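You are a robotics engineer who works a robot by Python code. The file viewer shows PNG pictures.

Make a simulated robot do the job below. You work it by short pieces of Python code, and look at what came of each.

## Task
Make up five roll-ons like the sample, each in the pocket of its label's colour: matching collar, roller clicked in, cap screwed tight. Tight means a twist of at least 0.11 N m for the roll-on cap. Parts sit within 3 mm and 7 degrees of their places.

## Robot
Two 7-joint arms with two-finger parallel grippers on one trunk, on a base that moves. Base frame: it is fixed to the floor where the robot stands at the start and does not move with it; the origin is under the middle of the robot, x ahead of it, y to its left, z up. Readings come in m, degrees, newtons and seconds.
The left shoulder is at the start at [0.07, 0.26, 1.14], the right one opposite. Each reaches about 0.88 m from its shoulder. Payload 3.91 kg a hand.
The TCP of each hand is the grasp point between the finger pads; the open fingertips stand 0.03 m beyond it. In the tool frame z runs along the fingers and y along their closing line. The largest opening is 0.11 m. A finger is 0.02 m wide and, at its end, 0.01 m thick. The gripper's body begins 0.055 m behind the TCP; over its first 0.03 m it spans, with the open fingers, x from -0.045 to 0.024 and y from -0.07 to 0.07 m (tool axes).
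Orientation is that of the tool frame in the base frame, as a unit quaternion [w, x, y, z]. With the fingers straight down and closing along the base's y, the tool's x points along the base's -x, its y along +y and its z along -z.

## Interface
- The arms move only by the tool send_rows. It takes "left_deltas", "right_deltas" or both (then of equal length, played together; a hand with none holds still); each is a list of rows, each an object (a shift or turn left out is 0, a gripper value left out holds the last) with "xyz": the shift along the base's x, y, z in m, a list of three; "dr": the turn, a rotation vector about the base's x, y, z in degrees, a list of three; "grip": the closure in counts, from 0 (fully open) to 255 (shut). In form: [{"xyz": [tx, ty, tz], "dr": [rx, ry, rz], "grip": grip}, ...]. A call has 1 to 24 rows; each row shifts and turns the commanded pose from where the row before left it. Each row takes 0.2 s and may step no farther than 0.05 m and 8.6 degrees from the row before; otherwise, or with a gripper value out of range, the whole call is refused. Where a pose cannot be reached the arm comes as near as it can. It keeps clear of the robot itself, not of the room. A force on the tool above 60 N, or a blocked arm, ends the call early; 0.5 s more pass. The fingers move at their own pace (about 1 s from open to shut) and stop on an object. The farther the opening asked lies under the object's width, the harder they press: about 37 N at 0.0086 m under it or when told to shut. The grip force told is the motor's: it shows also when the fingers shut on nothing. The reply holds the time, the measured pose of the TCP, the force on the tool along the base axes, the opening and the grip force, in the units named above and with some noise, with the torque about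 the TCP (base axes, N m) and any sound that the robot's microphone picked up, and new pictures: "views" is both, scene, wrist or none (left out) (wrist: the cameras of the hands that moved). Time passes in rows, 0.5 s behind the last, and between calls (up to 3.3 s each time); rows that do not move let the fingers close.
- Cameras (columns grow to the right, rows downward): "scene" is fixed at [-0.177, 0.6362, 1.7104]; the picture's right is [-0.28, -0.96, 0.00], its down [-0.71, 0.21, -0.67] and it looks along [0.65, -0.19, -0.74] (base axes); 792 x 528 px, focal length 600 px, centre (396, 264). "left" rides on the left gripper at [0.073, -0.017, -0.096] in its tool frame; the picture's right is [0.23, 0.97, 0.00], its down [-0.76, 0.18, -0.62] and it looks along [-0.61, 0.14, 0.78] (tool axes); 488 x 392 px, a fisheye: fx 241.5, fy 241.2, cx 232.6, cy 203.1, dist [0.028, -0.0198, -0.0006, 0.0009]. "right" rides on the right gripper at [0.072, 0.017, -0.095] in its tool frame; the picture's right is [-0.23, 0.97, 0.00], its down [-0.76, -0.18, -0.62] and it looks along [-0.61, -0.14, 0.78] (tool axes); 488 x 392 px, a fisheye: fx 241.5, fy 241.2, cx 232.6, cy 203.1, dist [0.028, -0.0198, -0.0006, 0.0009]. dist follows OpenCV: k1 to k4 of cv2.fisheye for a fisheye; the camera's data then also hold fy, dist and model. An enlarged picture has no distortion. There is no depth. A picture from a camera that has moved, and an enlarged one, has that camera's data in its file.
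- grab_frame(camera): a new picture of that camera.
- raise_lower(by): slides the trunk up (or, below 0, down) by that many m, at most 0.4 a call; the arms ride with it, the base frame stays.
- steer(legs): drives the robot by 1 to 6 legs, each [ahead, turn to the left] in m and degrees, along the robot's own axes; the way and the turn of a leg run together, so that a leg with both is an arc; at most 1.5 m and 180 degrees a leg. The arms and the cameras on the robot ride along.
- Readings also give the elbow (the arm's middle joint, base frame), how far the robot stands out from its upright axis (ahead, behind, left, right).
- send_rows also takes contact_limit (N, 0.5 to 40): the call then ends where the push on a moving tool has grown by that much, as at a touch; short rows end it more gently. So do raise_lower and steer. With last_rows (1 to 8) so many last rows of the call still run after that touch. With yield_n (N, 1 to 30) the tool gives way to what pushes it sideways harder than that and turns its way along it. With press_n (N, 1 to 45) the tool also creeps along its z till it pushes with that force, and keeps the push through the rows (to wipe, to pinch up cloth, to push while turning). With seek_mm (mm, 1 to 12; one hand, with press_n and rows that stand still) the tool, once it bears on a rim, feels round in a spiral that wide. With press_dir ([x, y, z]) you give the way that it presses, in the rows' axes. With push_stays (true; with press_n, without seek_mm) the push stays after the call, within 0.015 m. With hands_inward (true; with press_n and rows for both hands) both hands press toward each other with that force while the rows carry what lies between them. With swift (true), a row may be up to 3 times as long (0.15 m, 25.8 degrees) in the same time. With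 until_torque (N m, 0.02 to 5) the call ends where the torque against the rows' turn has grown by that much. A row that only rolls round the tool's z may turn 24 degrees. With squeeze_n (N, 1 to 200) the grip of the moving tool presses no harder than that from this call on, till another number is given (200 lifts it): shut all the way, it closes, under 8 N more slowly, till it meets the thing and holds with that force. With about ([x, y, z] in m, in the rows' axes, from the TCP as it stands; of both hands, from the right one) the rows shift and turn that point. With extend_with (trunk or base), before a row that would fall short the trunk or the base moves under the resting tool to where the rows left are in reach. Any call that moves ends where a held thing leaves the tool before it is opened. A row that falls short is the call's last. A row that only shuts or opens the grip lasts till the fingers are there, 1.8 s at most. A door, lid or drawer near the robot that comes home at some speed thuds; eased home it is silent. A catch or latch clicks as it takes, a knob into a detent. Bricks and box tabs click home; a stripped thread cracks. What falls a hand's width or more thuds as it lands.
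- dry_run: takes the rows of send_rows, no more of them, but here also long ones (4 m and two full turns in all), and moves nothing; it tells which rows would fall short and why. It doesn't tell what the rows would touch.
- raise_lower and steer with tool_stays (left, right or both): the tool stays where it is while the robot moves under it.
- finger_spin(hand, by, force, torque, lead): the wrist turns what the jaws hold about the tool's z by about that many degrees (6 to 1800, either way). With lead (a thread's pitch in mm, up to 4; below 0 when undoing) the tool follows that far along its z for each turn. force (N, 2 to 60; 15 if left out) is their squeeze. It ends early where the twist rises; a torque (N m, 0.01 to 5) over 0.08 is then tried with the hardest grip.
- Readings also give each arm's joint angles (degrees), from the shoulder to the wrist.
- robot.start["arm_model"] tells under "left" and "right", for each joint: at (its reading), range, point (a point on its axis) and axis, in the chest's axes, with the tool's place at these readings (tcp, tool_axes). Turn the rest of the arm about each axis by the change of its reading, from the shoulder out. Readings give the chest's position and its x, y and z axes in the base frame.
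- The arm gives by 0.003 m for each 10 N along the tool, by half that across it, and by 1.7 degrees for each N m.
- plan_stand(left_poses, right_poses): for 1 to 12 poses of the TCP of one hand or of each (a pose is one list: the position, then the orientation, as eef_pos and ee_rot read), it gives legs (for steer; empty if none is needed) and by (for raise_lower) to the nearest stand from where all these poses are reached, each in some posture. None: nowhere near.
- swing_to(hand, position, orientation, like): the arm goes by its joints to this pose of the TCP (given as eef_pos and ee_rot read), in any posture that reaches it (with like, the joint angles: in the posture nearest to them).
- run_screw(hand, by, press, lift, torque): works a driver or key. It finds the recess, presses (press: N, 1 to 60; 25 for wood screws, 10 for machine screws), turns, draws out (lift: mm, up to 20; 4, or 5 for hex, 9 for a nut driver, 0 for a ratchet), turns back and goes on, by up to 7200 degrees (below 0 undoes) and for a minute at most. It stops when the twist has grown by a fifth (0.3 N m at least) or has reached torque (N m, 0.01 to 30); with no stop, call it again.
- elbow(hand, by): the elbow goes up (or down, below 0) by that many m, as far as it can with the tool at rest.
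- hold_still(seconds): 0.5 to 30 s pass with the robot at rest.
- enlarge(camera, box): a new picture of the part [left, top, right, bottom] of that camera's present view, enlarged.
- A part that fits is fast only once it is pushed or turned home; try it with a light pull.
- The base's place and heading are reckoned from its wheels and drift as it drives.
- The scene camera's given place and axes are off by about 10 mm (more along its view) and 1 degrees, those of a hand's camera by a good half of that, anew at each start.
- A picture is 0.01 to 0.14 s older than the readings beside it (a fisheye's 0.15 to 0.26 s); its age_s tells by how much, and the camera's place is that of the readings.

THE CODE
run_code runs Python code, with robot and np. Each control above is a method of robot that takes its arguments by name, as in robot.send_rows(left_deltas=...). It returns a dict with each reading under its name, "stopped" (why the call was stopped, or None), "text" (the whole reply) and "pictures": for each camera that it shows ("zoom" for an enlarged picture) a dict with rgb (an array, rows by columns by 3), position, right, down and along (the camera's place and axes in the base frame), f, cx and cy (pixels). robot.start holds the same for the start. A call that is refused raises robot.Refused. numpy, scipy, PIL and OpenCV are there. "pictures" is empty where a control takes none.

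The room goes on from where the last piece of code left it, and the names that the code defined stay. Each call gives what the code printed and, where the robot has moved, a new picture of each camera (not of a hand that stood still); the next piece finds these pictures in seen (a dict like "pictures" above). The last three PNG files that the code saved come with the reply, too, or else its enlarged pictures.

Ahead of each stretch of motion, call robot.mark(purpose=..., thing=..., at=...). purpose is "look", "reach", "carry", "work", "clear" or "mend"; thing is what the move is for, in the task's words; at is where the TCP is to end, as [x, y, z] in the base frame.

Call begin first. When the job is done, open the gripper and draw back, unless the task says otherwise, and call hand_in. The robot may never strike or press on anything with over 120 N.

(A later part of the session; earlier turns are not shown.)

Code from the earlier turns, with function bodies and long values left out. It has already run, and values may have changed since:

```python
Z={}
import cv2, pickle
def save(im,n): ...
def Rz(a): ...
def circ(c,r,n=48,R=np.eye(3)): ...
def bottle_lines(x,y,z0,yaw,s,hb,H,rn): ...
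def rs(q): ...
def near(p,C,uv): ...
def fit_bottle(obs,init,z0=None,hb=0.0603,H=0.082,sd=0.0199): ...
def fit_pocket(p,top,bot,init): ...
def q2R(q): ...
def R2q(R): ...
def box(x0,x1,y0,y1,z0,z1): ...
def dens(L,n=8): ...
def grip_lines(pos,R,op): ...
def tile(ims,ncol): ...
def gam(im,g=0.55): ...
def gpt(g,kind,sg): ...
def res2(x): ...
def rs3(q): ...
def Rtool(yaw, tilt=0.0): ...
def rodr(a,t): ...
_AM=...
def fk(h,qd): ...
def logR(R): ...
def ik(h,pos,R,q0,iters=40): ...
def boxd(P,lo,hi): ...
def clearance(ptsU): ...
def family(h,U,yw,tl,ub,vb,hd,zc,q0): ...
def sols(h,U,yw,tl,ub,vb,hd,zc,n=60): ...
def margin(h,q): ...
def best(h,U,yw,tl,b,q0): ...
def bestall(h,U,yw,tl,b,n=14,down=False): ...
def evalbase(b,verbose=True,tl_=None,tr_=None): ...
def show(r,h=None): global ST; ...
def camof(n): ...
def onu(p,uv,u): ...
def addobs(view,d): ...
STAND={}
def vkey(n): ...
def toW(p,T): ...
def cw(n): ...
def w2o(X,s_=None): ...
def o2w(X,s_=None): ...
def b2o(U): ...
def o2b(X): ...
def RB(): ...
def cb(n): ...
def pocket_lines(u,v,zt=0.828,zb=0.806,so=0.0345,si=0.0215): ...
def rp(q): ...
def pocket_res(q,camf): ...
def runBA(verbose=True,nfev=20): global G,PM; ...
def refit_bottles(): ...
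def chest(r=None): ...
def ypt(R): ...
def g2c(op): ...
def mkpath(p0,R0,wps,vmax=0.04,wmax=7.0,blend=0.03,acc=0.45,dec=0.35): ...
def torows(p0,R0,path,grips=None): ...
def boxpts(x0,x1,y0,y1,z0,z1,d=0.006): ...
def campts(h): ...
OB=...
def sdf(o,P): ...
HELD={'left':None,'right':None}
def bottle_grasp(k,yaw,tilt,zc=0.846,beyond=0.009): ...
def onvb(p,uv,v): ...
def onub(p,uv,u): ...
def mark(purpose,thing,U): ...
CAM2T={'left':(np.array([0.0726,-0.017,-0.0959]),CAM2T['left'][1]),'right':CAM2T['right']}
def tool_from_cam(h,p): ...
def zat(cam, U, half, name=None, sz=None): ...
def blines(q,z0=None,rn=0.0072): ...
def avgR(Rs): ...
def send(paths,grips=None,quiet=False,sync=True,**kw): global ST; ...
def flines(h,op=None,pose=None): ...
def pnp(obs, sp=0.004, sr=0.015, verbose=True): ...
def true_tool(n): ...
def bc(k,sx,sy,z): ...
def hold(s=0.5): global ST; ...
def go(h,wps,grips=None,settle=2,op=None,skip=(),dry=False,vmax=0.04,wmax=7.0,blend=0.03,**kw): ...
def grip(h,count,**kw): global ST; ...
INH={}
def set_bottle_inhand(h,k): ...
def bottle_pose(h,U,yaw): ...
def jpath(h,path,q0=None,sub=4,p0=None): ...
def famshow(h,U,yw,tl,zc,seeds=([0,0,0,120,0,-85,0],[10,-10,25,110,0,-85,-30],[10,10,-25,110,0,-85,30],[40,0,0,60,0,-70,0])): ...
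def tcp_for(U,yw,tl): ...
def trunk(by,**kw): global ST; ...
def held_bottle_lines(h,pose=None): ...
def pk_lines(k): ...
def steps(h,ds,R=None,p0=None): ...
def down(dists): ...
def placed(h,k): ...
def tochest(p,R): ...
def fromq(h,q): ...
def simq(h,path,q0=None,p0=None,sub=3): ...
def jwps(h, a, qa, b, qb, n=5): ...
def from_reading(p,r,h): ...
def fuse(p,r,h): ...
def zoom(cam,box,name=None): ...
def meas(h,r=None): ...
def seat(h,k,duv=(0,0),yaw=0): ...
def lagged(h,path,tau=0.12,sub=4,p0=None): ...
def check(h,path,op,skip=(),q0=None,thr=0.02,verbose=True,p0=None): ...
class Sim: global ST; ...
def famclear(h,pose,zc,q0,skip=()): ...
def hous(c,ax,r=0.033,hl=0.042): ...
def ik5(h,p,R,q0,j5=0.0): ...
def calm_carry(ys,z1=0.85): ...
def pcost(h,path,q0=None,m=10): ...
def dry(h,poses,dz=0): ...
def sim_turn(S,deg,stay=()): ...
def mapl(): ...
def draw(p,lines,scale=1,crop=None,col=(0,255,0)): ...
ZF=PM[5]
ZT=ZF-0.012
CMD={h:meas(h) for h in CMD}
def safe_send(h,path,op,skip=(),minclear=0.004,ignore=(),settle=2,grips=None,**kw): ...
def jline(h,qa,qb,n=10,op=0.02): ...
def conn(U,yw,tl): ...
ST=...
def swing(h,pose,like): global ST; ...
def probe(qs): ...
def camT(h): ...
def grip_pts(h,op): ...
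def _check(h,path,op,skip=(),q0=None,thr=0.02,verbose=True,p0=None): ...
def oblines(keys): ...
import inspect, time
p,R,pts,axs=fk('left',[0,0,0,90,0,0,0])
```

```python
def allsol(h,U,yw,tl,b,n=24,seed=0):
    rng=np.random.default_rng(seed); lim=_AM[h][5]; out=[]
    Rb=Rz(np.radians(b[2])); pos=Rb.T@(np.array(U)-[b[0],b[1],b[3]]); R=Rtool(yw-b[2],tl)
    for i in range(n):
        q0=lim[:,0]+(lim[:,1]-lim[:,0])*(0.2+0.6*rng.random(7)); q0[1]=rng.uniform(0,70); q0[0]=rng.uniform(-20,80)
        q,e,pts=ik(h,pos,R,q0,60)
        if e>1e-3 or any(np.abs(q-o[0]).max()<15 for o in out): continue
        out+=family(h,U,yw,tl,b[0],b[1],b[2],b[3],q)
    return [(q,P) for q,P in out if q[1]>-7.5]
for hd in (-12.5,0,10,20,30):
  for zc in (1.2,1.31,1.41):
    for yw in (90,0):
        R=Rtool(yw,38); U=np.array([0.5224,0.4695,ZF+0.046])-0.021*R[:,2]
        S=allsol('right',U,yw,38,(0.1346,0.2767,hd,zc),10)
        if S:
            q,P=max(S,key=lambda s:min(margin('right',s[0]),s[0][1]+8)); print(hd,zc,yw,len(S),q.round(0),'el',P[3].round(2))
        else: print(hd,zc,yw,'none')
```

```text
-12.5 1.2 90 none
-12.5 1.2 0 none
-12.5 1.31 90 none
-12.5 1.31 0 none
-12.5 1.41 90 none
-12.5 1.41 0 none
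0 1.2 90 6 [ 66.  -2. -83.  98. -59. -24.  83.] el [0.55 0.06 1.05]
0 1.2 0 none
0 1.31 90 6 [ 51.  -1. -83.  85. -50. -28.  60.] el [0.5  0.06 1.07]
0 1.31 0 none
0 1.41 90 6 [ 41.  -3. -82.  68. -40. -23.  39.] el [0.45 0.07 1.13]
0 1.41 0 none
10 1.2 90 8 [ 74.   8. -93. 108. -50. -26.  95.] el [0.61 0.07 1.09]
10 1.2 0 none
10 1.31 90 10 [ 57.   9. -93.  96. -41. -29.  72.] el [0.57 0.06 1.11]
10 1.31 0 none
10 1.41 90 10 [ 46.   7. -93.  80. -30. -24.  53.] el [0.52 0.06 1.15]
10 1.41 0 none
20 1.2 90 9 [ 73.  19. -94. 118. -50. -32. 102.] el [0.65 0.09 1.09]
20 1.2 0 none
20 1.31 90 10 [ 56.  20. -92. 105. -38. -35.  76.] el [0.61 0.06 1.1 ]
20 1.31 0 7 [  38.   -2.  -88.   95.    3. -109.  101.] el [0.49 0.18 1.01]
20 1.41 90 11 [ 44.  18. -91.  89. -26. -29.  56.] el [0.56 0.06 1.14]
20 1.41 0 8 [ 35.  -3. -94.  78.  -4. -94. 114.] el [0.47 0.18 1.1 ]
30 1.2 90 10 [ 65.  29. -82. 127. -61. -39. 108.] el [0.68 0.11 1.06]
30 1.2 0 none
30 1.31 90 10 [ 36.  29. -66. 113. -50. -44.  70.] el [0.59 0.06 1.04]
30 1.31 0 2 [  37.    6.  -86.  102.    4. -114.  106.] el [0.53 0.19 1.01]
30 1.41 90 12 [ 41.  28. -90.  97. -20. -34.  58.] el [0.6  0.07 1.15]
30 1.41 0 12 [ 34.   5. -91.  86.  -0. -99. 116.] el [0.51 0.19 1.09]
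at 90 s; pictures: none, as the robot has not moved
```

```python
def gclear(h,p,R,op,skip=(),detail=False):
    D=grip_pts(h,op); W={k:(v@R.T+p,0) for k,v in D.items()}; W['j6']=((p-0.19*R[:,2])[None],0.05); out={}
    for k,(P,r) in W.items():
        lo=P.min(0)-r-0.03; hi=P.max(0)+r+0.03
        for n,o in OB.items():
            if n in skip or (n=='table' and k=='finger'): continue
            if o[0]=='c' and (o[1][0]+o[2]<lo[0] or o[1][0]-o[2]>hi[0] or o[1][1]+o[2]<lo[1] or o[1][1]-o[2]>hi[1] or o[3]<lo[2]): continue
            if o[0]=='b' and ((np.array(o[2])<lo)|(np.array(o[1])>hi)).any(): continue
            out[k+'/'+n]=round(sdf(o,P).min()-r,4)
    o=sorted(out.items(),key=lambda a:a[1])
    return o[:4] if detail else (o[0] if o else ('none',0.03))
def capgrasp(c,yaw,tilt,zc=0.821,beyond=0.008):
    R=Rtool(yaw,tilt); return np.array([c[0],c[1],zc])-(0.03-beyond)*R[:,2],R
for nm in ('cap5','cap_r2'):
  for h in ('right','left'):
    res_=[]
    for yw in range(-180,180,10):
        for tl in range(0,75,5):
            p,R=capgrasp(OB[nm][1],yw,tl); k,d=gclear(h,p,R,0.036,skip=(nm,'CALM')); res_.append((d,yw,tl,k))
    res_.sort(reverse=True); print(nm,h); 
    if nm=='cap5': print([r for r in res_ if r[0]>0.0][:40])
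    else: print([r for r in res_ if r[2]<=15][:25])
```

```text
cap5 right
[(np.float64(0.0054), 100, 40, 'body/frR2'), (np.float64(0.0044), 10, 0, 'cam/pegL2'), (np.float64(0.0042), 100, 45, 'j6/back'), (np.float64(0.0037), 90, 45, 'body/frR2'), (np.float64(0.0019), 10, 5, 'body/frL2'), (np.float64(0.0002), 20, 0, 'cam/pegR2')]
cap5 left
[(np.float64(0.0054), 100, 40, 'body/frR2'), (np.float64(0.0042), 100, 45, 'j6/back'), (np.float64(0.0042), -10, 0, 'cam/frR2'), (np.float64(0.0037), 90, 45, 'body/frR2'), (np.float64(0.0026), -10, 5, 'body/frR2'), (np.float64(0.0023), -20, 0, 'cam/pegL2')]
cap_r2 right
[(np.float64(0.0178), 70, 0, 'finger/lemon'), (np.float64(0.0178), -110, 0, 'finger/lemon'), (np.float64(0.0173), -110, 5, 'finger/lemon'), (np.float64(0.0169), -110, 10, 'finger/lemon'), (np.float64(0.0165), -110, 15, 'finger/lemon'), (np.float64(0.0148), 60, 0, 'finger/lemon'), (np.float64(0.0148), -120, 0, 'finger/lemon'), (np.float64(0.0147), 70, 5, 'finger/lemon'), (np.float64(0.0143), 80, 0, 'finger/lemon'), (np.float64(0.0143), -100, 0, 'finger/lemon'), (np.float64(0.0143), -120, 5, 'finger/lemon'), (np.float64(0.0138), -120, 10, 'finger/lemon'), (np.float64(0.0137), -100, 5, 'finger/lemon'), (np.float64(0.0133), -120, 15, 'finger/lemon'), (np.float64(0.0132), -100, 10, 'finger/lemon'), (np.float64(0.0127), -100, 15, 'finger/lemon'), (np.float64(0.0119), 70, 10, 'finger/lemon'), (np.float64(0.0114), 60, 5, 'finger/lemon'), (np.float64(0.0113), 50, 0, 'finger/lemon'), (np.float64(0.0113), -130, 0, 'finger/lemon'), (np.float64(0.0107), 90, 0, 'finger/lemon'), (np.float64(0.0107), 80, 5, 'finger/lemon'), (np.float64(0.0107), -90, 0, 'finger/lemon'), (np.float64(0.0107), -130, 5, 'finger/lemon'), (np.float64(0.0101), -90, 5, 'finger/lemon')]
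cap_r2 left
[(np.float64(0.0178), 70, 0, 'finger/lemon'), (np.float64(0.0178), -110, 0, 'finger/lemon'), (np.float64(0.0173), -110, 5, 'finger/lemon'), (np.float64(0.0169), -110, 10, 'finger/lemon'), (np.float64(0.0165), -110, 15, 'finger/lemon'), (np.float64(0.0148), 60, 0, 'finger/lemon'), (np.float64(0.0148), -120, 0, 'finger/lemon'), (np.float64(0.0147), 70, 5, 'finger/lemon'), (np.float64(0.0143), 80, 0, 'finger/lemon'), (np.float64(0.0143), -100, 0, 'finger/lemon'), (np.float64(0.0143), -120, 5, 'finger/lemon'), (np.float64(0.0138), -120, 10, 'finger/lemon'), (np.float64(0.0137), -100, 5, 'finger/lemon'), (np.float64(0.0133), -120, 15, 'finger/lemon'), (np.float64(0.0132), -100, 10, 'finger/lemon'), (np.float64(0.0127), -100, 15, 'finger/lemon'), (np.float64(0.0119), 70, 10, 'finger/lemon'), (np.float64(0.0114), 60, 5, 'finger/lemon'), (np.float64(0.0113), 50, 0, 'finger/lemon'), (np.float64(0.0113), -130, 0, 'finger/lemon'), (np.float64(0.0107), 90, 0, 'finger/lemon'), (np.float64(0.0107), 80, 5, 'finger/lemon'), (np.float64(0.0107), -90, 0, 'finger/lemon'), (np.float64(0.0107), -130, 5, 'finger/lemon'), (np.float64(0.0101), -90, 5, 'finger/lemon')]
at 90 s; pictures: none, as the robot has not moved
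```

```python
def capgrasp(c,yaw,tilt,zc=0.821,beyond=0.008,xo=0.0):
    R=Rtool(yaw,tilt); return np.array([c[0],c[1],zc])-(0.03-beyond)*R[:,2]+xo*R[:,0],R
out=[]
for yw in range(80,106,4):
    for tl in range(38,66,3):
        for zc in (0.820,0.824):
            for bey in (0.006,0.010):
              for xo in (-0.003,0,0.003):
                p,R=capgrasp(OB['cap5'][1],yw,tl,zc,bey,xo); d=gclear('right',p,R,0.036,skip=('cap5',),detail=True); out.append((d[0][1],yw,tl,zc,bey,xo,[(a,float(b)) for a,b in d]))
out.sort(reverse=True)
for o in out[:12]: print(o)
print([o for o in out if o[3]==0.82 and o[4]==0.01 and o[5]==0][:4])
print([ (k,STAND.get(k)) for k in Z])
```

```text
(np.float64(0.0107), 96, 44, 0.824, 0.006, 0.003, [('body/frR2', 0.0107), ('finger/frR2', 0.0111), ('body/back', 0.0139), ('j6/back', 0.0144)])
(np.float64(0.0107), 96, 44, 0.82, 0.006, 0.003, [('body/frR2', 0.0107), ('finger/frR2', 0.0111), ('cam/plate', 0.012), ('body/back', 0.0139)])
(np.float64(0.0103), 96, 47, 0.824, 0.006, -0.003, [('body/frR2', 0.0103), ('finger/frR2', 0.0105), ('cam/plate', 0.0123), ('body/back', 0.0139)])
(np.float64(0.0101), 96, 47, 0.824, 0.006, 0, [('cam/plate', 0.0101), ('finger/frR2', 0.011), ('body/frR2', 0.0123), ('body/back', 0.0137)])
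(np.float64(0.0086), 96, 44, 0.824, 0.006, 0, [('body/frR2', 0.0086), ('finger/frR2', 0.0104), ('body/back', 0.0141), ('j6/back', 0.0147)])
(np.float64(0.0086), 96, 44, 0.82, 0.006, 0, [('body/frR2', 0.0086), ('finger/frR2', 0.0104), ('body/back', 0.0141), ('cam/plate', 0.0141)])
(np.float64(0.0083), 96, 47, 0.82, 0.006, -0.003, [('cam/plate', 0.0083), ('body/frR2', 0.0103), ('finger/frR2', 0.0105), ('body/back', 0.0139)])
(np.float64(0.0082), 92, 47, 0.824, 0.006, 0, [('finger/frR2', 0.0082), ('body/frR2', 0.0092), ('cam/plate', 0.0101), ('body/pegR2', 0.019)])
(np.float64(0.008), 96, 44, 0.824, 0.01, 0.003, [('body/frR2', 0.008), ('finger/frR2', 0.0103), ('cam/plate', 0.0131), ('body/back', 0.0142)])
(np.float64(0.008), 96, 44, 0.82, 0.01, 0.003, [('body/frR2', 0.008), ('cam/plate', 0.0091), ('finger/frR2', 0.0103), ('body/back', 0.0142)])
(np.float64(0.0079), 96, 47, 0.824, 0.006, 0.003, [('cam/plate', 0.0079), ('finger/frR2', 0.0111), ('body/back', 0.0135), ('j6/back', 0.0136)])
(np.float64(0.0079), 92, 47, 0.824, 0.006, 0.003, [('cam/plate', 0.0079), ('finger/frR2', 0.0089), ('body/frR2', 0.0112), ('body/chanL', 0.0172)])
[(np.float64(0.0059), 96, 44, 0.82, 0.01, 0, [('body/frR2', 0.0059), ('finger/frR2', 0.01), ('cam/plate', 0.0112), ('body/back', 0.0144)]), (np.float64(0.0054), 100, 41, 0.82, 0.01, 0, [('body/frR2', 0.0054), ('j6/back', 0.0063), ('body/back', 0.0083), ('finger/frR2', 0.0119)]), (np.float64(0.0049), 100, 44, 0.82, 0.01, 0, [('j6/back', 0.0049), ('body/back', 0.0076), ('body/frR2', 0.0091), ('cam/plate', 0.0112)]), (np.float64(0.0033), 100, 47, 0.82, 0.01, 0, [('cam/plate', 0.0033), ('j6/back', 0.0035), ('body/back', 0.0069), ('finger/frR2', 0.0123)])]
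[('sample', None), ('a', None), ('b', None), ('l1', None), ('l2', None), ('r1', None), ('r2', None), ('l3', None), ('c', None), ('l4', None), ('l5', None), ('l6', None), ('r3', None), ('r4', None), ('d', None), ('e', None), ('f', None), ('g', None), ('w1', None), ('grip', None), ('l7', None), ('bw', None), ('lbw', None), ('bf', None), ('bs', None), ('bc', None), ('rbr', None), ('lbr', None), ('lt1', None), ('lt2', None), ('ls1', None), ('ls2', None), ('rt1', None), ('rt2', None), ('rs1', None), ('rs2', None), ('sg', None), ('rsh', None), ('lsh', None), ('ssh', None), ('m1', None), ('m2', None), ('m3', None), ('m4', None), ('m5', None), ('m6', None), ('n1', None), ('n2', None), ('n3', None), ('n4', None), ('n5', None), ('n6', None), ('s1a', 1), ('s1b', 1), ('s1c', 1), ('s1d', 1), ('s1e', 1), ('s1f', 1), ('s1g', 1), ('s1h', 1), ('s1p', 1), ('s1q', 1), ('lh', 1), ('_', 2), ('t1a', 1), ('t1b', 1), ('t1c', 1), ('t1d', 1), ('t2a', 1), ('t2b', 1), ('t2c', 1), ('t2d', 1), ('t2s', 1), ('t3a', 1), ('t4a', 1), ('t5a', 1), ('t5b', 1), ('t6a', 1), ('t7a', 1), ('t8a', 1), ('t8b', 1), ('t8c', 1), ('u1', 2), ('u2', 2), ('u3', 2), ('u4', 2), ('u5', 2), ('u6', 2), ('u7', 2), ('u8', 2), ('u9', 2), ('u10', 2), ('u11', 2), ('u12', 2), ('u13', 2), ('h1', 2), ('h2', 2), ('u14', 2)]
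at 90 s; pictures: none, as the robot has not moved
```

```python
out=[]
for yw in range(-100,-70,4):
    for tl in range(-68,-36,4):
        for zc in (0.820,0.824):
            for bey in (0.006,0.010):
              for xo in (-0.003,0,0.003):
                p,R=capgrasp(OB['cap5'][1],yw,tl,zc,bey,xo); d=gclear('right',p,R,0.036,skip=('cap5',),detail=True); out.append((d[0][1],yw,tl,zc,bey,xo,[(a,float(b)) for a,b in d]))
out.sort(reverse=True)
for o in out[:8]: print(o)
for o in [o for o in out if o[3]==0.82 and o[4]==0.01 and o[5]==0][:4]: print(o)
def showsol(h,pose,yw,tl,b,k=3):
    S=allsol(h,pose[0],yw,tl,b,14); S.sort(key=lambda s:-min(margin(h,s[0]),s[0][1]+8))
    print(h,yw,tl,b,len(S))
    for q,P in S[:k]: print('   ',q.round(0),'el',P[3].round(2),'j5',P[4].round(2))
for b in [(0.1346,0.2767,-12.5,1.2),(0.1346,0.2767,-12.5,1.35),(0.1346,0.2767,8,1.35),(0.135,0.10,-14,1.2),(0.135,0.10,-14,1.35)]:
    showsol('right',capgrasp(OB['cap5'][1],-84,-52),-84,-52,b)
    showsol('right',capgrasp(OB['cap5'][1],96,44),96,44,b)
```

```text
(np.float64(0.011), -84, -48, 0.824, 0.006, 0, [('finger/frR2', 0.011), ('body/back', 0.0136), ('body/frR2', 0.0136), ('j6/back', 0.0136)])
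(np.float64(0.011), -84, -48, 0.824, 0.006, -0.003, [('finger/frR2', 0.011), ('body/back', 0.0134), ('j6/back', 0.0134), ('body/chanL', 0.0136)])
(np.float64(0.011), -84, -48, 0.82, 0.006, 0, [('finger/frR2', 0.011), ('body/chanL', 0.0118), ('body/back', 0.0136), ('body/frR2', 0.0136)])
(np.float64(0.0109), -84, -48, 0.824, 0.01, -0.003, [('body/chanL', 0.0109), ('finger/frR2', 0.011), ('body/frR2', 0.0126), ('body/back', 0.0137)])
(np.float64(0.0109), -84, -52, 0.824, 0.006, 0.003, [('body/chanL', 0.0109), ('finger/frR2', 0.011), ('j6/back', 0.0128), ('body/back', 0.0133)])
(np.float64(0.0108), -84, -48, 0.824, 0.006, 0.003, [('finger/frR2', 0.0108), ('body/frR2', 0.0116), ('body/back', 0.0138), ('j6/back', 0.0138)])
(np.float64(0.0108), -84, -48, 0.82, 0.006, 0.003, [('finger/frR2', 0.0108), ('body/frR2', 0.0116), ('body/back', 0.0138), ('j6/back', 0.0138)])
(np.float64(0.0107), -84, -44, 0.824, 0.006, -0.003, [('body/frR2', 0.0107), ('finger/frR2', 0.0111), ('body/back', 0.0139), ('j6/back', 0.0144)])
(np.float64(0.0091), -84, -48, 0.82, 0.01, 0, [('body/chanL', 0.0091), ('finger/frR2', 0.0105), ('body/frR2', 0.0106), ('body/back', 0.0139)])
(np.float64(0.0074), -88, -48, 0.82, 0.01, 0, [('body/frR2', 0.0074), ('finger/frR2', 0.0079), ('body/chanL', 0.0091), ('body/pegR2', 0.0179)])
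(np.float64(0.0059), -84, -44, 0.82, 0.01, 0, [('body/frR2', 0.0059), ('finger/frR2', 0.01), ('body/back', 0.0144), ('j6/back', 0.015)])
(np.float64(0.0049), -80, -44, 0.82, 0.01, 0, [('j6/back', 0.0049), ('body/back', 0.0076), ('body/frR2', 0.0091), ('finger/frR2', 0.0123)])
right -84 -52 (0.1346, 0.2767, -12.5, 1.2) 0
right 96 44 (0.1346, 0.2767, -12.5, 1.2) 0
right -84 -52 (0.1346, 0.2767, -12.5, 1.35) 0
right 96 44 (0.1346, 0.2767, -12.5, 1.35) 0
right -84 -52 (0.1346, 0.2767, 8, 1.35) 0
right 96 44 (0.1346, 0.2767, 8, 1.35) 11
    [  63.   17. -128.   23.   -2.   60.   58.] el [ 0.57 -0.02  1.17] j5 [ 0.76 -0.01  1.03]
    [  62.   16. -123.   20.  -14.   61.   48.] el [ 0.57 -0.01  1.16] j5 [ 0.76 -0.    1.03]
    [  62.   17. -134.   22.   10.   60.   69.] el [ 0.57 -0.02  1.16] j5 [ 0.75 -0.02  1.02]
right -84 -52 (0.135, 0.1, -14, 1.2) 0
right 96 44 (0.135, 0.1, -14, 1.2) 0
right -84 -52 (0.135, 0.1, -14, 1.35) 0
right 96 44 (0.135, 0.1, -14, 1.35) 0
at 90 s; pictures: none, as the robot has not moved
```

```python
def armclear(h,q,b):
    Rb=Rz(np.radians(b[2])); c=np.array([b[0],b[1],b[3]]); pp,RR,pts,axs=fk(h,q); pts=pts@Rb.T+c; axs=axs@Rb.T
    W={'upper':(np.linspace(pts[1],pts[3],10),0.07),'fore':(np.linspace(pts[3],pts[3]+0.8*(pts[4]-pts[3]),10),0.048),'j5':(hous(pts[4],axs[4],0.036,0.046),0),'j6':(hous(pts[5],axs[5]),0)}
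    return min((round(float(sdf(OB[n],P).min()-r),3),k+'/'+n) for k,(P,r) in W.items() for n in ('wall','back','table','ledge','bracket','bracket2','handle','sampA','sampB','pegR2','pegL2','pegR1','frR2'))
def bestsol(h,pose,b,n=12):
    yw,tl,_=ypt(pose[1]); S=allsol(h,pose[0],yw,tl,b,n)
    S=[(q,P,armclear(h,q,b)) for q,P in S if not(-60<q[6]<30 and q[5]<-100.5)]
    if not S: return 'none'
    q,P,c=max(S,key=lambda s:min(margin(h,s[0]),s[0][1]+8,s[2][0]*1000)); return '%s el %s %s'%(q.round(0),P[3].round(2),c)
G5=capgrasp(OB['cap5'][1],-84,-48,0.822,0.008); Gr2=capgrasp(OB['cap_r2'][1],70,0); GC=bottle_grasp('CALM',-58.2,38)
R=Rtool(90,38); GP=(np.array([0.5224,0.4695,ZF+0.046])-0.021*R[:,2],R)
for hd in (-12.5,0,8,16):
    for zc in (1.1,1.2,1.3):
        b=(0.1346,0.2767,hd,zc); print(b)
        for nm,g in (('cap5',G5),('r2',Gr2),('CALM',GC),('pocket',GP)): print('    ',nm,bestsol('right',g,b,8))
```

```text
(0.1346, 0.2767, -12.5, 1.1)
     cap5 [  87.   -1. -134.   29.    2.   72. -102.] el [ 0.52 -0.04  1.06] (0.026, 'j6/back')
     r2 [ 93.  17. 136.  14.  79.  46. 153.] el [ 0.47 -0.2   1.09] (-0.003, 'j5/ledge')
     CALM [ 64.  20. -23.  56. -76. -87. 123.] el [ 0.45 -0.18  0.97] (0.019, 'upper/sampA')
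     pocket none
(0.1346, 0.2767, -12.5, 1.2)
     cap5 none
     r2 [ 61.  18.  12.  29. -57. -93. -47.] el [ 0.44 -0.19  1.05] (0.046, 'j5/ledge')
     CALM [ 53.  22. -32.  60. -38. -80.  97.] el [ 0.41 -0.18  1.01] (0.04, 'j5/ledge')
     pocket none
(0.1346, 0.2767, -12.5, 1.3)
     cap5 none
     r2 [ 55.  15.   7.  24. -16. -80. -82.] el [ 0.43 -0.16  1.12] (0.034, 'j5/ledge')
     CALM [ 49.  19. -42.  48. -16. -66.  86.] el [ 0.41 -0.16  1.08] (0.037, 'j5/ledge')
     pocket none
(0.1346, 0.2767, 0, 1.1)
     cap5 [  91.   24. -113.   57.  -36.   52. -131.] el [ 0.56 -0.11  1.09] (0.013, 'j6/back')
     r2 [112.  18. 138.  70.  42.  37. 105.] el [ 0.54 -0.12  1.21] (-0.009, 'j5/ledge')
     CALM [ 113.   36. -146.   82.  -59.  -13. -167.] el [ 0.51 -0.19  1.2 ] (-0.024, 'fore/ledge')
     pocket [ 90.  -3. -92. 105. -51. -12. 104.] el [0.58 0.07 1.1 ] (0.029, 'upper/ledge')
(0.1346, 0.2767, 0, 1.2)
     cap5 [ 71.  -5.  50.  11.  61. -87.  13.] el [0.57 0.02 1.09] (0.007, 'j6/back')
     r2 [  40.   25.    9.   65.   34. -113. -125.] el [ 0.45 -0.15  0.96] (0.002, 'fore/sampA')
     CALM [ 41.  34. -11.  73. -62. -86. 114.] el [ 0.44 -0.19  0.98] (0.029, 'j5/ledge')
     pocket [ 66.  -2. -83.  98. -59. -24.  83.] el [0.55 0.06 1.05] (0.075, 'upper/ledge')
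(0.1346, 0.2767, 0, 1.3)
     cap5 none
     r2 [ 42.  28.  25.  40. -54. -88. -53.] el [ 0.44 -0.17  1.07] (0.042, 'j5/ledge')
     CALM [ 32.  33. -22.  68. -14. -75.  82.] el [ 0.4  -0.18  1.04] (0.049, 'j5/ledge')
     pocket [ 52.  -1. -83.  86. -51. -28.  62.] el [0.5  0.06 1.07] (0.102, 'fore/ledge')
(0.1346, 0.2767, 8, 1.1)
     cap5 [  88.   39. -104.   68.  -44.   43. -135.] el [ 0.58 -0.14  1.08] (0.012, 'j6/back')
     r2 [-54. 146. -27.  81.   5.  38.  79.] el [ 0.53 -0.16  1.26] (-0.018, 'j5/ledge')
     CALM [ 70.  -5.  62.  88.  74. -26. -89.] el [0.6  0.09 0.98] (0.003, 'j5/ledge')
     pocket [ 81.   5. -82. 112. -64. -19. 107.] el [0.61 0.08 1.05] (0.027, 'upper/ledge')
(0.1346, 0.2767, 8, 1.2)
     cap5 [  69.   29.  -74.   42.  -70.   31. -167.] el [ 0.58 -0.08  1.09] (0.005, 'fore/ledge')
     r2 [ 103.   59. -142.   68.  -54.   20.   40.] el [ 0.49 -0.25  1.22] (-0.024, 'fore/ledge')
     CALM [ 30.  36.   9.  80. -72. -91. 116.] el [ 0.45 -0.17  0.95] (0.011, 'fore/sampA')
     pocket [ 66.   6. -82. 106. -60. -28.  90.] el [0.59 0.07 1.05] (0.047, 'upper/ledge')
(0.1346, 0.2767, 8, 1.3)
     cap5 [ 51.   7.  54.  17. -48. -86. 105.] el [ 0.55 -0.    1.08] (0.02, 'j6/back')
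     r2 [ 33.  29.  45.  51. -58. -96. -56.] el [ 0.46 -0.15  1.04] (0.051, 'j5/ledge')
     CALM [ 21.  40.  -9.  75. -24. -76.  92.] el [ 0.41 -0.19  1.04] (0.042, 'j5/ledge')
     pocket [ 59.   7. -93.  95. -42. -28.  73.] el [0.56 0.06 1.1 ] (0.045, 'upper/ledge')
(0.1346, 0.2767, 16, 1.1)
     cap5 [  87.   54. -100.   78.  -45.   38. -133.] el [ 0.59 -0.16  1.08] (0.012, 'j6/back')
     r2 [-36. 115.  -0.  81. -54.  26.  43.] el [ 0.48 -0.25  1.21] (-0.02, 'j5/ledge')
     CALM [  80.    1.   81.   97.   63.  -21. -103.] el [0.64 0.11 1.04] (0.005, 'j5/ledge')
     pocket [ 120.    0. -134.  122.   -8.  -18.  125.] el [0.59 0.16 1.27] (0.013, 'upper/ledge')
(0.1346, 0.2767, 16, 1.2)
     cap5 [  61.   45.  -64.   60.  -68.   26. -160.] el [ 0.59 -0.12  1.07] (0.009, 'j6/back')
     r2 [-57. 116.   3.  78. -35.  24.  51.] el [ 0.52 -0.24  1.26] (-0.024, 'fore/ledge')
     CALM [ 54.   3.  64.  88.  68. -38. -76.] el [0.59 0.09 0.99] (0.011, 'j5/ledge')
     pocket [ 65.  14. -82. 113. -60. -32.  96.] el [0.62 0.08 1.05] (0.022, 'upper/ledge')
(0.1346, 0.2767, 16, 1.3)
     cap5 [ 46.  10.  73.  29. -68. -99. 118.] el [0.56 0.03 1.05] (0.014, 'j6/back')
     r2 [  27.   33.   62.   53.  -70. -100.  -50.] el [ 0.48 -0.13  1.04] (0.049, 'upper/sampA')
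     CALM [  8.  43.   7.  81. -31. -76.  96.] el [ 0.41 -0.19  1.03] (0.038, 'j5/ledge')
     pocket [ 50.  16. -80. 102. -49. -35.  72.] el [0.57 0.06 1.06] (0.05, 'upper/ledge')
at 90 s; pictures: none, as the robot has not moved
```

```python
G5=capgrasp(OB['cap5'][1],96,45,0.822,0.007); Gr2=capgrasp(OB['cap_r2'][1],-95,0)
def listsol(h,pose,b,n=10):
    yw,tl,_=ypt(pose[1]); S=allsol(h,pose[0],yw,tl,b,n); seen_=[]
    for q,P in S:
        if any(np.abs(q-s).max()<12 for s in seen_) or margin(h,q)<6: continue
        c=armclear(h,q,b)
        if c[0]>0.008: seen_.append(q); print('      ',q.round(0),'el',P[3].round(2),c)
for hd in (10,15):
    for zc in (1.24,1.32):
        b=(0.1346,0.2767,hd,zc); print(b)
        for nm,g in (('cap5',G5),('r2',Gr2)): print('    ',nm); listsol('right',g,b,8)
```

```text
(0.1346, 0.2767, 10, 1.24)
     cap5
     r2
(0.1346, 0.2767, 10, 1.32)
     cap5
       [ 50.  11.  48.  14. -52. -79. -71.] el [ 0.55 -0.01  1.1 ] (0.019, 'j6/back')
       [ 47.   2.  58.  32. -39. -93. -85.] el [0.54 0.04 1.07] (0.026, 'j6/back')
       [  46.   -3.   57.   41.  -15.  -97. -107.] el [0.53 0.07 1.07] (0.024, 'j6/back')
       [  46.   -4.   55.   42.   -1.  -98. -118.] el [0.53 0.08 1.07] (0.018, 'j6/back')
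       [  47.   -4.   52.   42.   12.  -98. -130.] el [0.54 0.08 1.08] (0.014, 'j6/back')
       [  49.   -3.   50.   39.   25.  -96. -141.] el [0.54 0.08 1.09] (0.012, 'j6/back')
     r2
       [ 41.  25.  34.  41.  69. -83.  -5.] el [ 0.52 -0.1   1.08] (0.02, 'j5/ledge')
       [ 33.  25.  29.  52.  50. -93.  18.] el [ 0.48 -0.1   1.05] (0.034, 'j5/ledge')
       [ 30.  25.  31.  56.  37. -95.  29.] el [ 0.47 -0.1   1.04] (0.037, 'j5/ledge')
       [ 28.  24.  34.  59.  24. -96.  40.] el [ 0.46 -0.1   1.03] (0.04, 'j5/ledge')
       [ 27.  24.  37.  61.  11. -96.  51.] el [ 0.45 -0.11  1.03] (0.046, 'j5/ledge')
       [ 27.  24.  40.  61.  -3. -96.  62.] el [ 0.45 -0.11  1.03] (0.047, 'j5/ledge')
       [ 27.  25.  43.  60. -17. -96.  74.] el [ 0.45 -0.11  1.03] (0.048, 'j5/ledge')
       [ 27.  26.  45.  58. -30. -96.  85.] el [ 0.45 -0.12  1.04] (0.049, 'j5/ledge')
       [ 28.  28.  46.  55. -43. -94.  96.] el [ 0.45 -0.13  1.04] (0.048, 'j5/ledge')
       [ 30.  34.  40.  44. -65. -87. 119.] el [ 0.46 -0.16  1.07] (0.041, 'j5/ledge')
       [ 33.  42.  21.  36. -75. -71. 136.] el [ 0.47 -0.2   1.11] (0.028, 'j5/ledge')
       [ 35.  45.   9.  34. -77. -60. 143.] el [ 0.47 -0.21  1.12] (0.015, 'j5/ledge')
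(0.1346, 0.2767, 15, 1.24)
     cap5
     r2
(0.1346, 0.2767, 15, 1.32)
     cap5
       [  48.    0.   49.   41.   45. -100. -158.] el [0.56 0.1  1.08] (0.01, 'j6/back')
       [  45.   -1.   50.   47.   33. -102. -147.] el [0.55 0.1  1.07] (0.011, 'j6/back')
       [  44.   -2.   53.   50.   19. -103. -136.] el [0.54 0.11 1.06] (0.012, 'j6/back')
       [  44.   -3.   57.   51.    6. -103. -125.] el [0.54 0.11 1.06] (0.015, 'j6/back')
       [  44.   -3.   61.   51.   -8. -103. -114.] el [0.54 0.1  1.06] (0.02, 'j6/back')
       [  44.   -2.   65.   49.  -22. -103. -104.] el [0.54 0.1  1.06] (0.026, 'j6/back')
       [  44.   -0.   68.   46.  -35. -102.  -93.] el [0.54 0.09 1.06] (0.031, 'j6/back')
       [  44.    3.   69.   40.  -47. -100.  -82.] el [0.54 0.07 1.06] (0.024, 'j6/back')
       [ 45.  11.  61.  25. -64. -89. -63.] el [0.56 0.02 1.07] (0.015, 'j6/back')
       [ 49.  19.  41.   9. -67. -68. -56.] el [ 0.58 -0.02  1.11] (0.013, 'j6/back')
     r2
       [ 39.  28.  41.  42.  76. -82. -14.] el [ 0.53 -0.09  1.08] (0.018, 'fore/ledge')
       [ 29.  28.  34.  52.  60. -94.   7.] el [ 0.5  -0.1   1.05] (0.035, 'j5/ledge')
       [ 24.  27.  38.  61.  35. -97.  30.] el [ 0.47 -0.1   1.03] (0.04, 'j5/ledge')
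       [ 23.  26.  42.  63.  21. -98.  41.] el [ 0.46 -0.1   1.02] (0.043, 'j5/ledge')
       [ 22.  26.  45.  65.   8. -98.  52.] el [ 0.46 -0.1   1.02] (0.048, 'fore/sampA')
       [ 22.  26.  49.  65.  -6. -98.  63.] el [ 0.46 -0.1   1.02] (0.048, 'fore/sampA')
       [ 22.  26.  52.  63. -20. -98.  74.] el [ 0.46 -0.1   1.02] (0.049, 'fore/sampA')
       [ 23.  28.  55.  61. -34. -97.  85.] el [ 0.46 -0.11  1.03] (0.051, 'j5/ledge')
       [ 24.  29.  56.  58. -47. -97.  96.] el [ 0.46 -0.12  1.04] (0.05, 'j5/ledge')
       [ 24.  32.  56.  53. -59. -95. 108.] el [ 0.47 -0.14  1.05] (0.049, 'j5/ledge')
       [ 25.  40.  45.  43. -76. -83. 129.] el [ 0.47 -0.17  1.08] (0.039, 'j5/ledge')
at 90 s; pictures: none, as the robot has not moved
```

```python
qst=np.array([-20,10,-15,135,0,-65,0.]); pst=fromq('left',qst); print(pst[0],ypt(pst[1]))
p0,R0=CMD['left']
for mid in ([(p0+[0,0,0.055],Rtool(90,9),0.012),(np.array([0.505,0.63,0.99]),Rtool(60,35),0.05)],
            [(p0+[0,0,0.055],Rtool(90,9),0.012),(np.array([0.51,0.64,0.98]),Rtool(55,32),0.05)],
            [(p0+[0,0,0.055],Rtool(90,9),0.012),(np.array([0.51,0.62,0.98]),Rtool(45,30),0.05)]):
    with Sim() as S:
        path=S.run('left',mid+[pst],0.036)
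    Q=simq('left',path); print(Q[::2].round(0))
```

```text
[0.5549 0.3763 1.0182] [-30.02  48.13   3.98]
left rows 22 ik err 0.0003 joint margin 1 18 [ 19.  39. -53. 138. -83. -92. 141.] end q [  55.   35. -101.  136.  -83.  -90.  167.] max dq [16.  5. 21.  6.  8.  5. 11.] elbow [0.56  0.644 1.221] 
  near: {'finger/inWARM': (0.006, 0), 'finger/neckWARM': (0.0085, 0), 'upper/handle': (0.0168, 11)}
  with lag: {'finger/pkWARM': (0.0146, 0.0)}
[[  -8.    2.   35.  110.    6. -103.   62.]
 [ -14.    8.   25.  120.    2. -107.   74.]
 [ -20.   17.   14.  127.   -7. -105.   87.]
 [ -22.   27.    3.  133.  -19. -107.  104.]
 [ -20.   32.   -6.  136.  -30. -107.  113.]
 [ -16.   35.  -14.  138.  -40. -104.  117.]
 [ -11.   37.  -20.  139.  -51. -102.  121.]
 [  -5.   37.  -27.  139.  -62.  -99.  125.]
 [   3.   37.  -34.  139.  -75.  -95.  130.]
 [  19.   39.  -53.  138.  -83.  -92.  141.]
 [  48.   37.  -92.  136.  -83.  -90.  161.]]
left rows 22 ik err 0.0002 joint margin 1 17 [  9.  38. -40. 138. -83. -91. 137.] end q [  55.   35. -101.  136.  -83.  -90.  167.] max dq [16.  5. 21.  6.  7.  5. 10.] elbow [0.56  0.644 1.221] 
  near: {'finger/inWARM': (0.006, 0), 'finger/neckWARM': (0.0085, 0), 'upper/handle': (0.0178, 12)}
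  with lag: {'finger/pkWARM': (0.0146, 0.0)}
[[  -8.    2.   35.  110.    6. -103.   62.]
 [ -13.    7.   26.  120.    2. -106.   71.]
 [ -19.   13.   18.  125.   -4. -103.   78.]
 [ -23.   22.    9.  130.  -14. -101.   89.]
 [ -24.   30.    1.  134.  -25. -100.  101.]
 [ -20.   35.   -8.  136.  -37.  -98.  110.]
 [ -14.   37.  -16.  138.  -50.  -96.  118.]
 [  -6.   38.  -23.  139.  -64.  -94.  125.]
 [   2.   37.  -31.  139.  -78.  -92.  132.]
 [  22.   40.  -57.  138.  -83.  -91.  144.]
 [  49.   37.  -93.  136.  -83.  -90.  162.]]
left rows 22 ik err 0.0002 joint margin 1 17 [  8.  38. -37. 139. -83. -89. 135.] end q [  55.   35. -101.  136.  -83.  -90.  167.] max dq [16.  4. 21.  6.  9.  5. 10.] elbow [0.56  0.644 1.222] 
  near: {'finger/inWARM': (0.006, 0), 'finger/neckWARM': (0.0085, 0), 'upper/handle': (0.0171, 13)}
  with lag: {'finger/pkWARM': (0.0146, 0.0)}
[[  -8.    2.   35.  110.    6. -103.   62.]
 [ -13.    7.   27.  119.    3. -107.   69.]
 [ -17.    9.   21.  125.   -3. -103.   71.]
 [ -22.   15.   14.  130.   -9. -100.   75.]
 [ -25.   22.    8.  134.  -19.  -97.   84.]
 [ -24.   29.    0.  137.  -32.  -94.   95.]
 [ -18.   33.   -8.  138.  -47.  -92.  107.]
 [ -10.   35.  -16.  139.  -64.  -91.  117.]
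 [  -1.   34.  -25.  139.  -81.  -89.  128.]
 [  22.   41.  -56.  138.  -83.  -90.  144.]
 [  49.   37.  -93.  136.  -83.  -90.  162.]]
at 90 s; pictures: none, as the robot has not moved
```

```python
def qclear(h,q,op,skip=(),thr=0.03):
    c,Rc=chest(); pp,RR,pts,axs=fk(h,q); p=Rc@pp+c; R=Rc@RR; pts=pts@Rc.T+c; axs=axs@Rc.T
    D=grip_pts(h,op)
    if HELD[h] is not None: D['held']=HELD[h]
    W={k:(v@R.T+p,0) for k,v in D.items()}
    fd=(pts[4]-pts[3]); W['upper']=(np.linspace(pts[1],pts[3],10),0.07); W['fore']=(np.linspace(pts[3],pts[3]+0.8*fd,10),0.048)
    W['j5']=(hous(pts[4],axs[4],0.036,0.046),0); W['j6']=(hous(pts[5],axs[5]),0); worst={}
    for k,(P,r) in W.items():
        lo=P.min(0)-r-thr; hi=P.max(0)+r+thr
        for n,o in OB.items():
            if n in skip: continue
            if o[0]=='c' and (o[1][0]+o[2]<lo[0] or o[1][0]-o[2]>hi[0] or o[1][1]+o[2]<lo[1] or o[1][1]-o[2]>hi[1] or o[3]<lo[2]): continue
            if o[0]=='b' and ((np.array(o[2])<lo)|(np.array(o[1])>hi)).any(): continue
            d=sdf(o,P).min()-r
            if d<thr: worst[k+'/'+n]=round(float(d),4)
    return p,R,pts,dict(sorted(worst.items(),key=lambda a:a[1])[:4])
def jcheck(h,qa,qb,op,n=10,skip=()):
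    qa=np.array(qa,float); qb=np.array(qb,float)
    for s_ in np.linspace(0,1,n+1):
        q=qa+(qb-qa)*s_; p,R,pts,w=qclear(h,q,op,skip); print(round(s_,2),p.round(3),ypt(R).round(0),'tip z %.3f'%(p+0.03*R[:,2])[2],'el',pts[3].round(2),w)
qst=np.array([-22,8,-12,138,0,-58,150.])
with Sim() as S:
    path=S.run('left',[(p0+[0,0,0.06],Rtool(90,7))],0.036); q1=ST['left_joint angles']; print(simq('left',path,q0=S.ST['left_joint angles'],p0=(p0,R0)).round(0))
    jcheck('left',q1,qst,0.036)
    ST['left_joint angles']=qst.tolist(); CMD['left']=fromq('left',qst)
    for k in range(5):
        sim_turn(S,5.5); print(k,qclear('left',qst,0.036,thr=0.08)[::3],qclear('right',ST['right_joint angles'],0.11,thr=0.08)[::3])
    S.trunk(-0.09); print(qclear('left',qst,0.036,thr=0.08)[::3],qclear('right',ST['right_joint angles'],0.11,thr=0.08)[::3])
    p,R=CMD['left']; print('cam',p+R@CAM2T['left'][0],(R@CAM2T['left'][1]).T)
```

```text
left rows 4 ik err 0.0002 joint margin 5 3 [  -9.    4.   33.  117.    5. -110.   66.] end q [  -9.    4.   33.  117.    5. -110.   66.] max dq [1. 2. 2. 4. 0. 3. 3.] elbow [0.238 0.567 1.038] 
  near: {'finger/inWARM': (0.006, 0), 'finger/neckWARM': (0.0085, 0)}
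  with lag: {'finger/pkWARM': (0.0141, 0.0)}
[[  -7.    1.   37.  109.    6. -102.   60.]
 [  -8.    2.   35.  113.    6. -105.   63.]
 [  -9.    4.   33.  116.    5. -108.   65.]
 [  -9.    4.   33.  117.    5. -110.   66.]]
0.0 [0.521 0.684 0.937] [90.  7. -0.] tip z 0.907 el [0.24 0.57 1.04] {'finger/neckWARM': 0.0143}
0.1 [0.54  0.669 0.942] [92.  9. -6.] tip z 0.912 el [0.23 0.57 1.04] {'finger/neckWARM': 0.0153}
0.2 [0.557 0.649 0.948] [ 95.  10. -13.] tip z 0.919 el [0.22 0.57 1.04] {'finger/neckWARM': 0.0266, 'finger/neckWAKE': 0.0299}
0.3 [0.571 0.624 0.955] [ 97.   8. -19.] tip z 0.927 el [0.22 0.57 1.04] {}
0.4 [0.583 0.595 0.964] [100.   5. -25.] tip z 0.937 el [0.21 0.57 1.04] {}
0.5 [0.591 0.564 0.974] [105.  -2. -31.] tip z 0.948 el [0.2  0.58 1.04] {}
0.6 [0.595 0.529 0.986] [110. -12. -34.] tip z 0.961 el [0.19 0.58 1.05] {}
0.7 [0.594 0.493 0.999] [117. -24. -36.] tip z 0.976 el [0.18 0.58 1.05] {}
0.8 [0.589 0.455 1.015] [124. -37. -36.] tip z 0.994 el [0.18 0.58 1.05] {}
0.9 [0.579 0.418 1.032] [131. -47. -33.] tip z 1.014 el [0.17 0.58 1.05] {}
1.0 [0.564 0.382 1.052] [135. -55. -27.] tip z 1.036 el [0.16 0.58 1.05] {}
0 (array([0.5522, 0.4228, 1.0522]), {}) (array([0.5034, 0.0389, 1.0291]), {})
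1 (array([0.5362, 0.4621, 1.0522]), {}) (array([0.5245, 0.0753, 1.0291]), {})
2 (array([0.5166, 0.4998, 1.0522]), {}) (array([0.542 , 0.1136, 1.0291]), {})
3 (array([0.4935, 0.5353, 1.0522]), {}) (array([0.5558, 0.1534, 1.0291]), {})
4 (array([0.4671, 0.5685, 1.0522]), {}) (array([0.5657, 0.1943, 1.0291]), {})
(array([0.4671, 0.5685, 0.9622]), {'finger/neckFEET': 0.0469, 'finger/neckWAKE': 0.0594, 'finger/inFEET': 0.0617, 'finger/inWAKE': 0.0764}) (array([0.5657, 0.1943, 0.9391]), {'finger/frL1': 0.0448, 'finger/pegL0': 0.0467, 'finger/pegR0': 0.0467, 'finger/frR1': 0.048})
cam [0.4263 0.5405 1.0735] [[-0.1438 -0.9468 -0.2878]
 [-0.9349  0.2253 -0.2741]
 [ 0.3244  0.2296 -0.9176]]
at 90 s; pictures: none, as the robot has not moved
```

```python
pst=fromq('left',qst)
mark('clear','WARM bottle',pst[0])
path=mkpath(*CMD['left'],[(CMD['left'][0]+[0,0,0.06],Rtool(90,7))]); print(dry('left',path))
grip('left',g2c(0.036))
r=send({'left':path})
if not r['stopped'] and abs(ST['left_joint angles'][2]-33)<15:
    swing('left',pst,qst)
```

```text
every row is in reach
open 0.0355 gf 0.1 F [-0.3 -0.   0.2] ["left joints allow a turn about the tool's z of: [80.0, -150.0]", 'stops so far: 1']
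left U [0.522  0.6836 0.9371] ypt [89.83  6.5   0.14] err mm [ 0.6 -0.9  0.2] deg [-0.5   0.14 -0.17] read-cam [-0.5  0.2 -0.2] 
  F [ 0.4 -0.9 -0.8] T [ 0.01 -0.   -0.02] open 0.0355 gf 0.0 q [-8.5, 4.2, 33.0, 117.1, 5.7, -110.1, 64.9] elbow [0.239 0.565 1.036] chest z 1.414
t 91.6 stopped: None ["left joints allow a turn about the tool's z of: [40.0, -110.0]", 'stops so far: 1']
left U [0.5642 0.3817 1.0527] [135.56 -55.24 -27.27] q [-22.0, 8.0, -12.1, 138.1, 0.2, -58.0, 150.1] elbow [0.158 0.585 1.051] open 0.0355 t 93.8 None ['stops so far: 1']
at 94 s; pictures: scene, left
```

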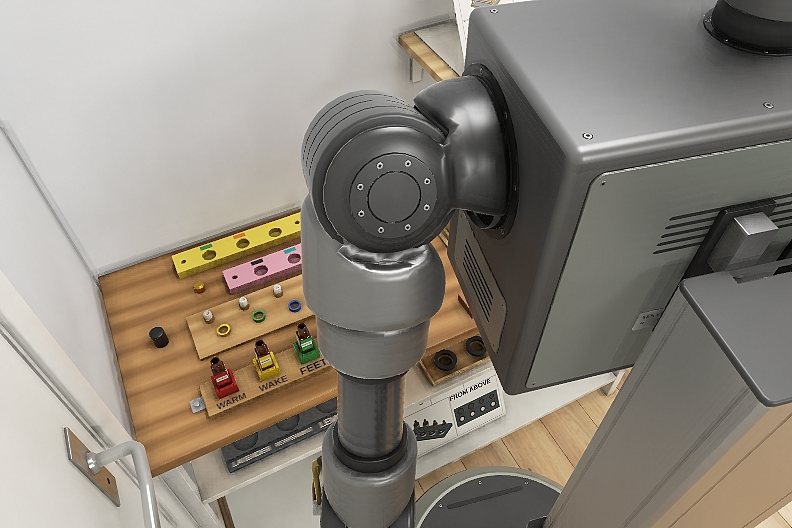

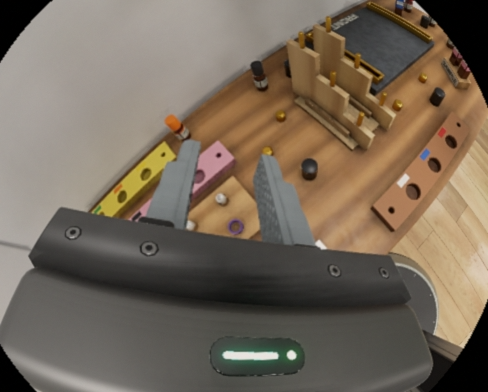

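```python
def set_cap_inhand(h,c,pose=None,z0=None,name=None):
    p,R=pose or CMD[h]; z0=ZT if z0 is None else z0
    P=np.vstack([circ([c[0],c[1],z0+z],0.012,16) for z in (0,0.015,0.031)]); HELD[h]=(P-p)@R
    INH[h]=(R.T@(np.r_[c[0],c[1],z0]-p),ypt(R)[1])
    if name: OB.pop(name,None)
STG={'cap_r2':np.array([0.553,0.045]),'cap5':np.array([0.545,0.235])}
with Sim() as S:
    sim_turn(S,27.5); S.trunk(-0.09); print(CMD['right'][0],ypt(CMD['right'][1]))
    G=capgrasp(OB['cap_r2'][1],-95,0,0.820,0.008)
    hov=(np.array([0.66,-0.27,0.905]),Rtool(-90,5))
    path=S.run('right',[(np.array([0.60,0.03,0.99]),Rtool(-15,25),0.06),(np.array([0.63,-0.15,0.965]),Rtool(-55,15),0.06),hov],0.036)
    S.run('right',[(G[0]+[0,0,0.035],G[1],0.01),G],0.036,skip=('cap_r2',))
    set_cap_inhand('right',OB['cap_r2'][1],name='cap_r2')
    S.run('right',[(G[0]+[0,0,0.055],G[1],0.02),(np.array([0.635,-0.17,0.91]),Rtool(-85,0),0.04),(np.array([0.60,-0.06,0.905]),Rtool(-80,0),0.04),(np.r_[STG['cap_r2'],0.89],Rtool(-70,0),0.02),(np.r_[STG['cap_r2'],0.842],Rtool(-70,0))],0.024)
```

```text
[0.5658 0.1958 0.9403] [35.95 26.93 -7.48]
right rows 21 ik err 0.0315 joint margin 1 7 [   2.   39.  -26.  140.   34. -114.   32.] end q [  14.   23.   45.   88.    3. -111.   53.] max dq [22. 53. 89.  6. 84.  2.  8.] elbow [ 0.413 -0.091  0.998] 
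  near: {'j6/ledge': (-0.0092, 18), 'finger/teal': (0.0133, 20), 'finger/sampB': (0.0196, 14)}
  CAMERA/FOREARM risk [  -5.   11.  -19.  136.    1. -101.    2.]
right rows 4 ik err 0.0002 joint margin 6 0 [  16.   24.   45.   83.    4. -109.   53.] end q [ 22.  26.  46.  64.   4. -97.  54.] max dq [ 5.  2.  0. 11.  1.  5.  1.] elbow [ 0.456 -0.097  1.024] 
  near: {'j6/ledge': (0.0023, 0), 'finger/table': (0.0122, 3), 'finger/lemon': (0.0125, 3), 'body/CALM': (0.0147, 3)}
  with lag: {'finger/teal': (0.0136, 0.0), 'j6/ledge': (-0.0036, 0.0)}
right rows 14 ik err 0.0564 joint margin 1 3 [  17.   18.   46.   90.   -0. -114.   56.] end q [  -7.   -2.   15.  119.   -0. -112.   70.] max dq [6. 5. 6. 9. 8. 6. 4.] elbow [0.255 0.043 0.944] 
  near: {'j6/ledge': (-0.0041, 3), 'held/table': (0.0002, 13), 'finger/brown': (0.0094, 13), 'held/lemon': (0.0102, 0), 'finger/lemon': (0.011, 0), 'j5/ledge': (0.0114, 1), 'finger/table': (0.0122, 13), 'finger/sampB': (0.0158, 5)}
  with lag: {'body/CALM': (0.0161, 0.0), 'j6/ledge': (-0.0055, 4.0), 'finger/sampB': (0.0143, 6.5)}
at 94 s; pictures: none, as the robot has not moved
```

```python
out=[]
for yw in range(-120,-59,5):
    for tl in (20,25,30,35,40):
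        p,R=capgrasp(OB['cap_r2'][1],yw,tl,0.821,0.008); d=gclear('right',p,R,0.036,skip=('cap_r2',),detail=True); out.append((float(d[0][1]),yw,tl,[(a,float(b)) for a,b in d]))
out.sort(reverse=True)
for o in out[:14]: print(o)
print(gclear('right',*bottle_grasp('CALM',-58.2,38),0.036,skip=('CALM',),detail=True))
for tl in (20,25,30,35): print(tl,gclear('right',*bottle_grasp('CALM',-58.2,tl),0.036,skip=('CALM','cap_r2'),detail=True))
for tl in (0,10,20,25,30,35): print('31.8',tl,gclear('right',*bottle_grasp('CALM',31.8,tl),0.036,skip=('CALM','cap_r2'),detail=True))
```

```text
(0.0087, -90, 20, [('finger/lemon', 0.0087), ('body/CALM', 0.0118), ('finger/CALM', 0.0262), ('finger/patch', 0.0345)])
(0.0087, -95, 40, [('body/CALM', 0.0087), ('finger/lemon', 0.0099), ('cam/chanR', 0.019), ('finger/CALM', 0.024)])
(0.0086, -95, 20, [('body/CALM', 0.0086), ('finger/lemon', 0.0105), ('finger/CALM', 0.024), ('finger/patch', 0.0332)])
(0.0084, -90, 25, [('finger/lemon', 0.0084), ('body/CALM', 0.0116), ('finger/CALM', 0.0262), ('finger/patch', 0.0351)])
(0.0082, -90, 30, [('finger/lemon', 0.0082), ('body/CALM', 0.0118), ('finger/CALM', 0.0262), ('cam/chanR', 0.0349)])
(0.0081, -95, 35, [('body/CALM', 0.0081), ('finger/lemon', 0.0099), ('finger/CALM', 0.024), ('cam/chanR', 0.0252)])
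(0.0081, -95, 25, [('body/CALM', 0.0081), ('finger/lemon', 0.0102), ('finger/CALM', 0.024), ('finger/patch', 0.034)])
(0.008, -90, 40, [('finger/lemon', 0.008), ('body/CALM', 0.0133), ('cam/chanR', 0.0222), ('cam/plate', 0.0242)])
(0.008, -90, 35, [('finger/lemon', 0.008), ('body/CALM', 0.0124), ('finger/CALM', 0.0262), ('cam/chanR', 0.0273)])
(0.0079, -95, 30, [('body/CALM', 0.0079), ('finger/lemon', 0.01), ('finger/CALM', 0.024), ('cam/chanR', 0.034)])
(0.0069, -85, 20, [('finger/lemon', 0.0069), ('body/CALM', 0.0146), ('finger/CALM', 0.0279), ('body/teal', 0.0352)])
(0.0066, -85, 25, [('finger/lemon', 0.0066), ('body/CALM', 0.0148), ('finger/CALM', 0.0279), ('body/teal', 0.0346)])
(0.0064, -85, 30, [('finger/lemon', 0.0064), ('body/CALM', 0.0154), ('finger/CALM', 0.0279), ('body/teal', 0.0343)])
(0.0062, -85, 40, [('finger/lemon', 0.0062), ('body/CALM', 0.0178), ('cam/plate', 0.0242), ('cam/chanR', 0.0246)])
[('finger/patch', np.float64(0.0191)), ('finger/chanR', np.float64(0.0285)), ('finger/plate', np.float64(0.033)), ('finger/cap_r2', np.float64(0.0369))]
20 [('finger/patch', np.float64(0.0201)), ('j6/ledge', np.float64(0.0257)), ('finger/plate', np.float64(0.0315)), ('finger/chanR', np.float64(0.0328))]
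25 [('finger/patch', np.float64(0.0197)), ('finger/chanR', np.float64(0.0318)), ('finger/plate', np.float64(0.0322)), ('finger/lemon', np.float64(0.0578))]
30 [('finger/patch', np.float64(0.0194)), ('finger/chanR', np.float64(0.0308)), ('finger/plate', np.float64(0.0327)), ('finger/lemon', np.float64(0.0578))]
35 [('finger/patch', np.float64(0.0192)), ('finger/chanR', np.float64(0.0294)), ('finger/plate', np.float64(0.033)), ('finger/lemon', np.float64(0.0578))]
31.8 0 [('j6/ledge', np.float64(0.013)), ('finger/patch', np.float64(0.014)), ('finger/plate', np.float64(0.0252)), ('finger/chanR', np.float64(0.0303))]
31.8 10 [('finger/patch', np.float64(0.0106)), ('j6/ledge', np.float64(0.0162)), ('finger/plate', np.float64(0.0258)), ('finger/chanR', np.float64(0.0296))]
31.8 20 [('finger/patch', np.float64(0.0072)), ('j6/ledge', np.float64(0.0263)), ('finger/plate', np.float64(0.0268)), ('finger/chanR', np.float64(0.029))]
31.8 25 [('finger/patch', np.float64(0.0049)), ('finger/plate', np.float64(0.0275)), ('finger/chanR', np.float64(0.0288)), ('finger/lemon', np.float64(0.0629))]
31.8 30 [('finger/patch', np.float64(0.0031)), ('finger/plate', np.float64(0.0281)), ('finger/chanR', np.float64(0.0287)), ('cam/lemon', np.float64(0.0349))]
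31.8 35 [('finger/patch', np.float64(0.002)), ('cam/white', np.float64(0.0227)), ('finger/plate', np.float64(0.0283)), ('finger/chanR', np.float64(0.0287))]
at 94 s; pictures: none, as the robot has not moved
```

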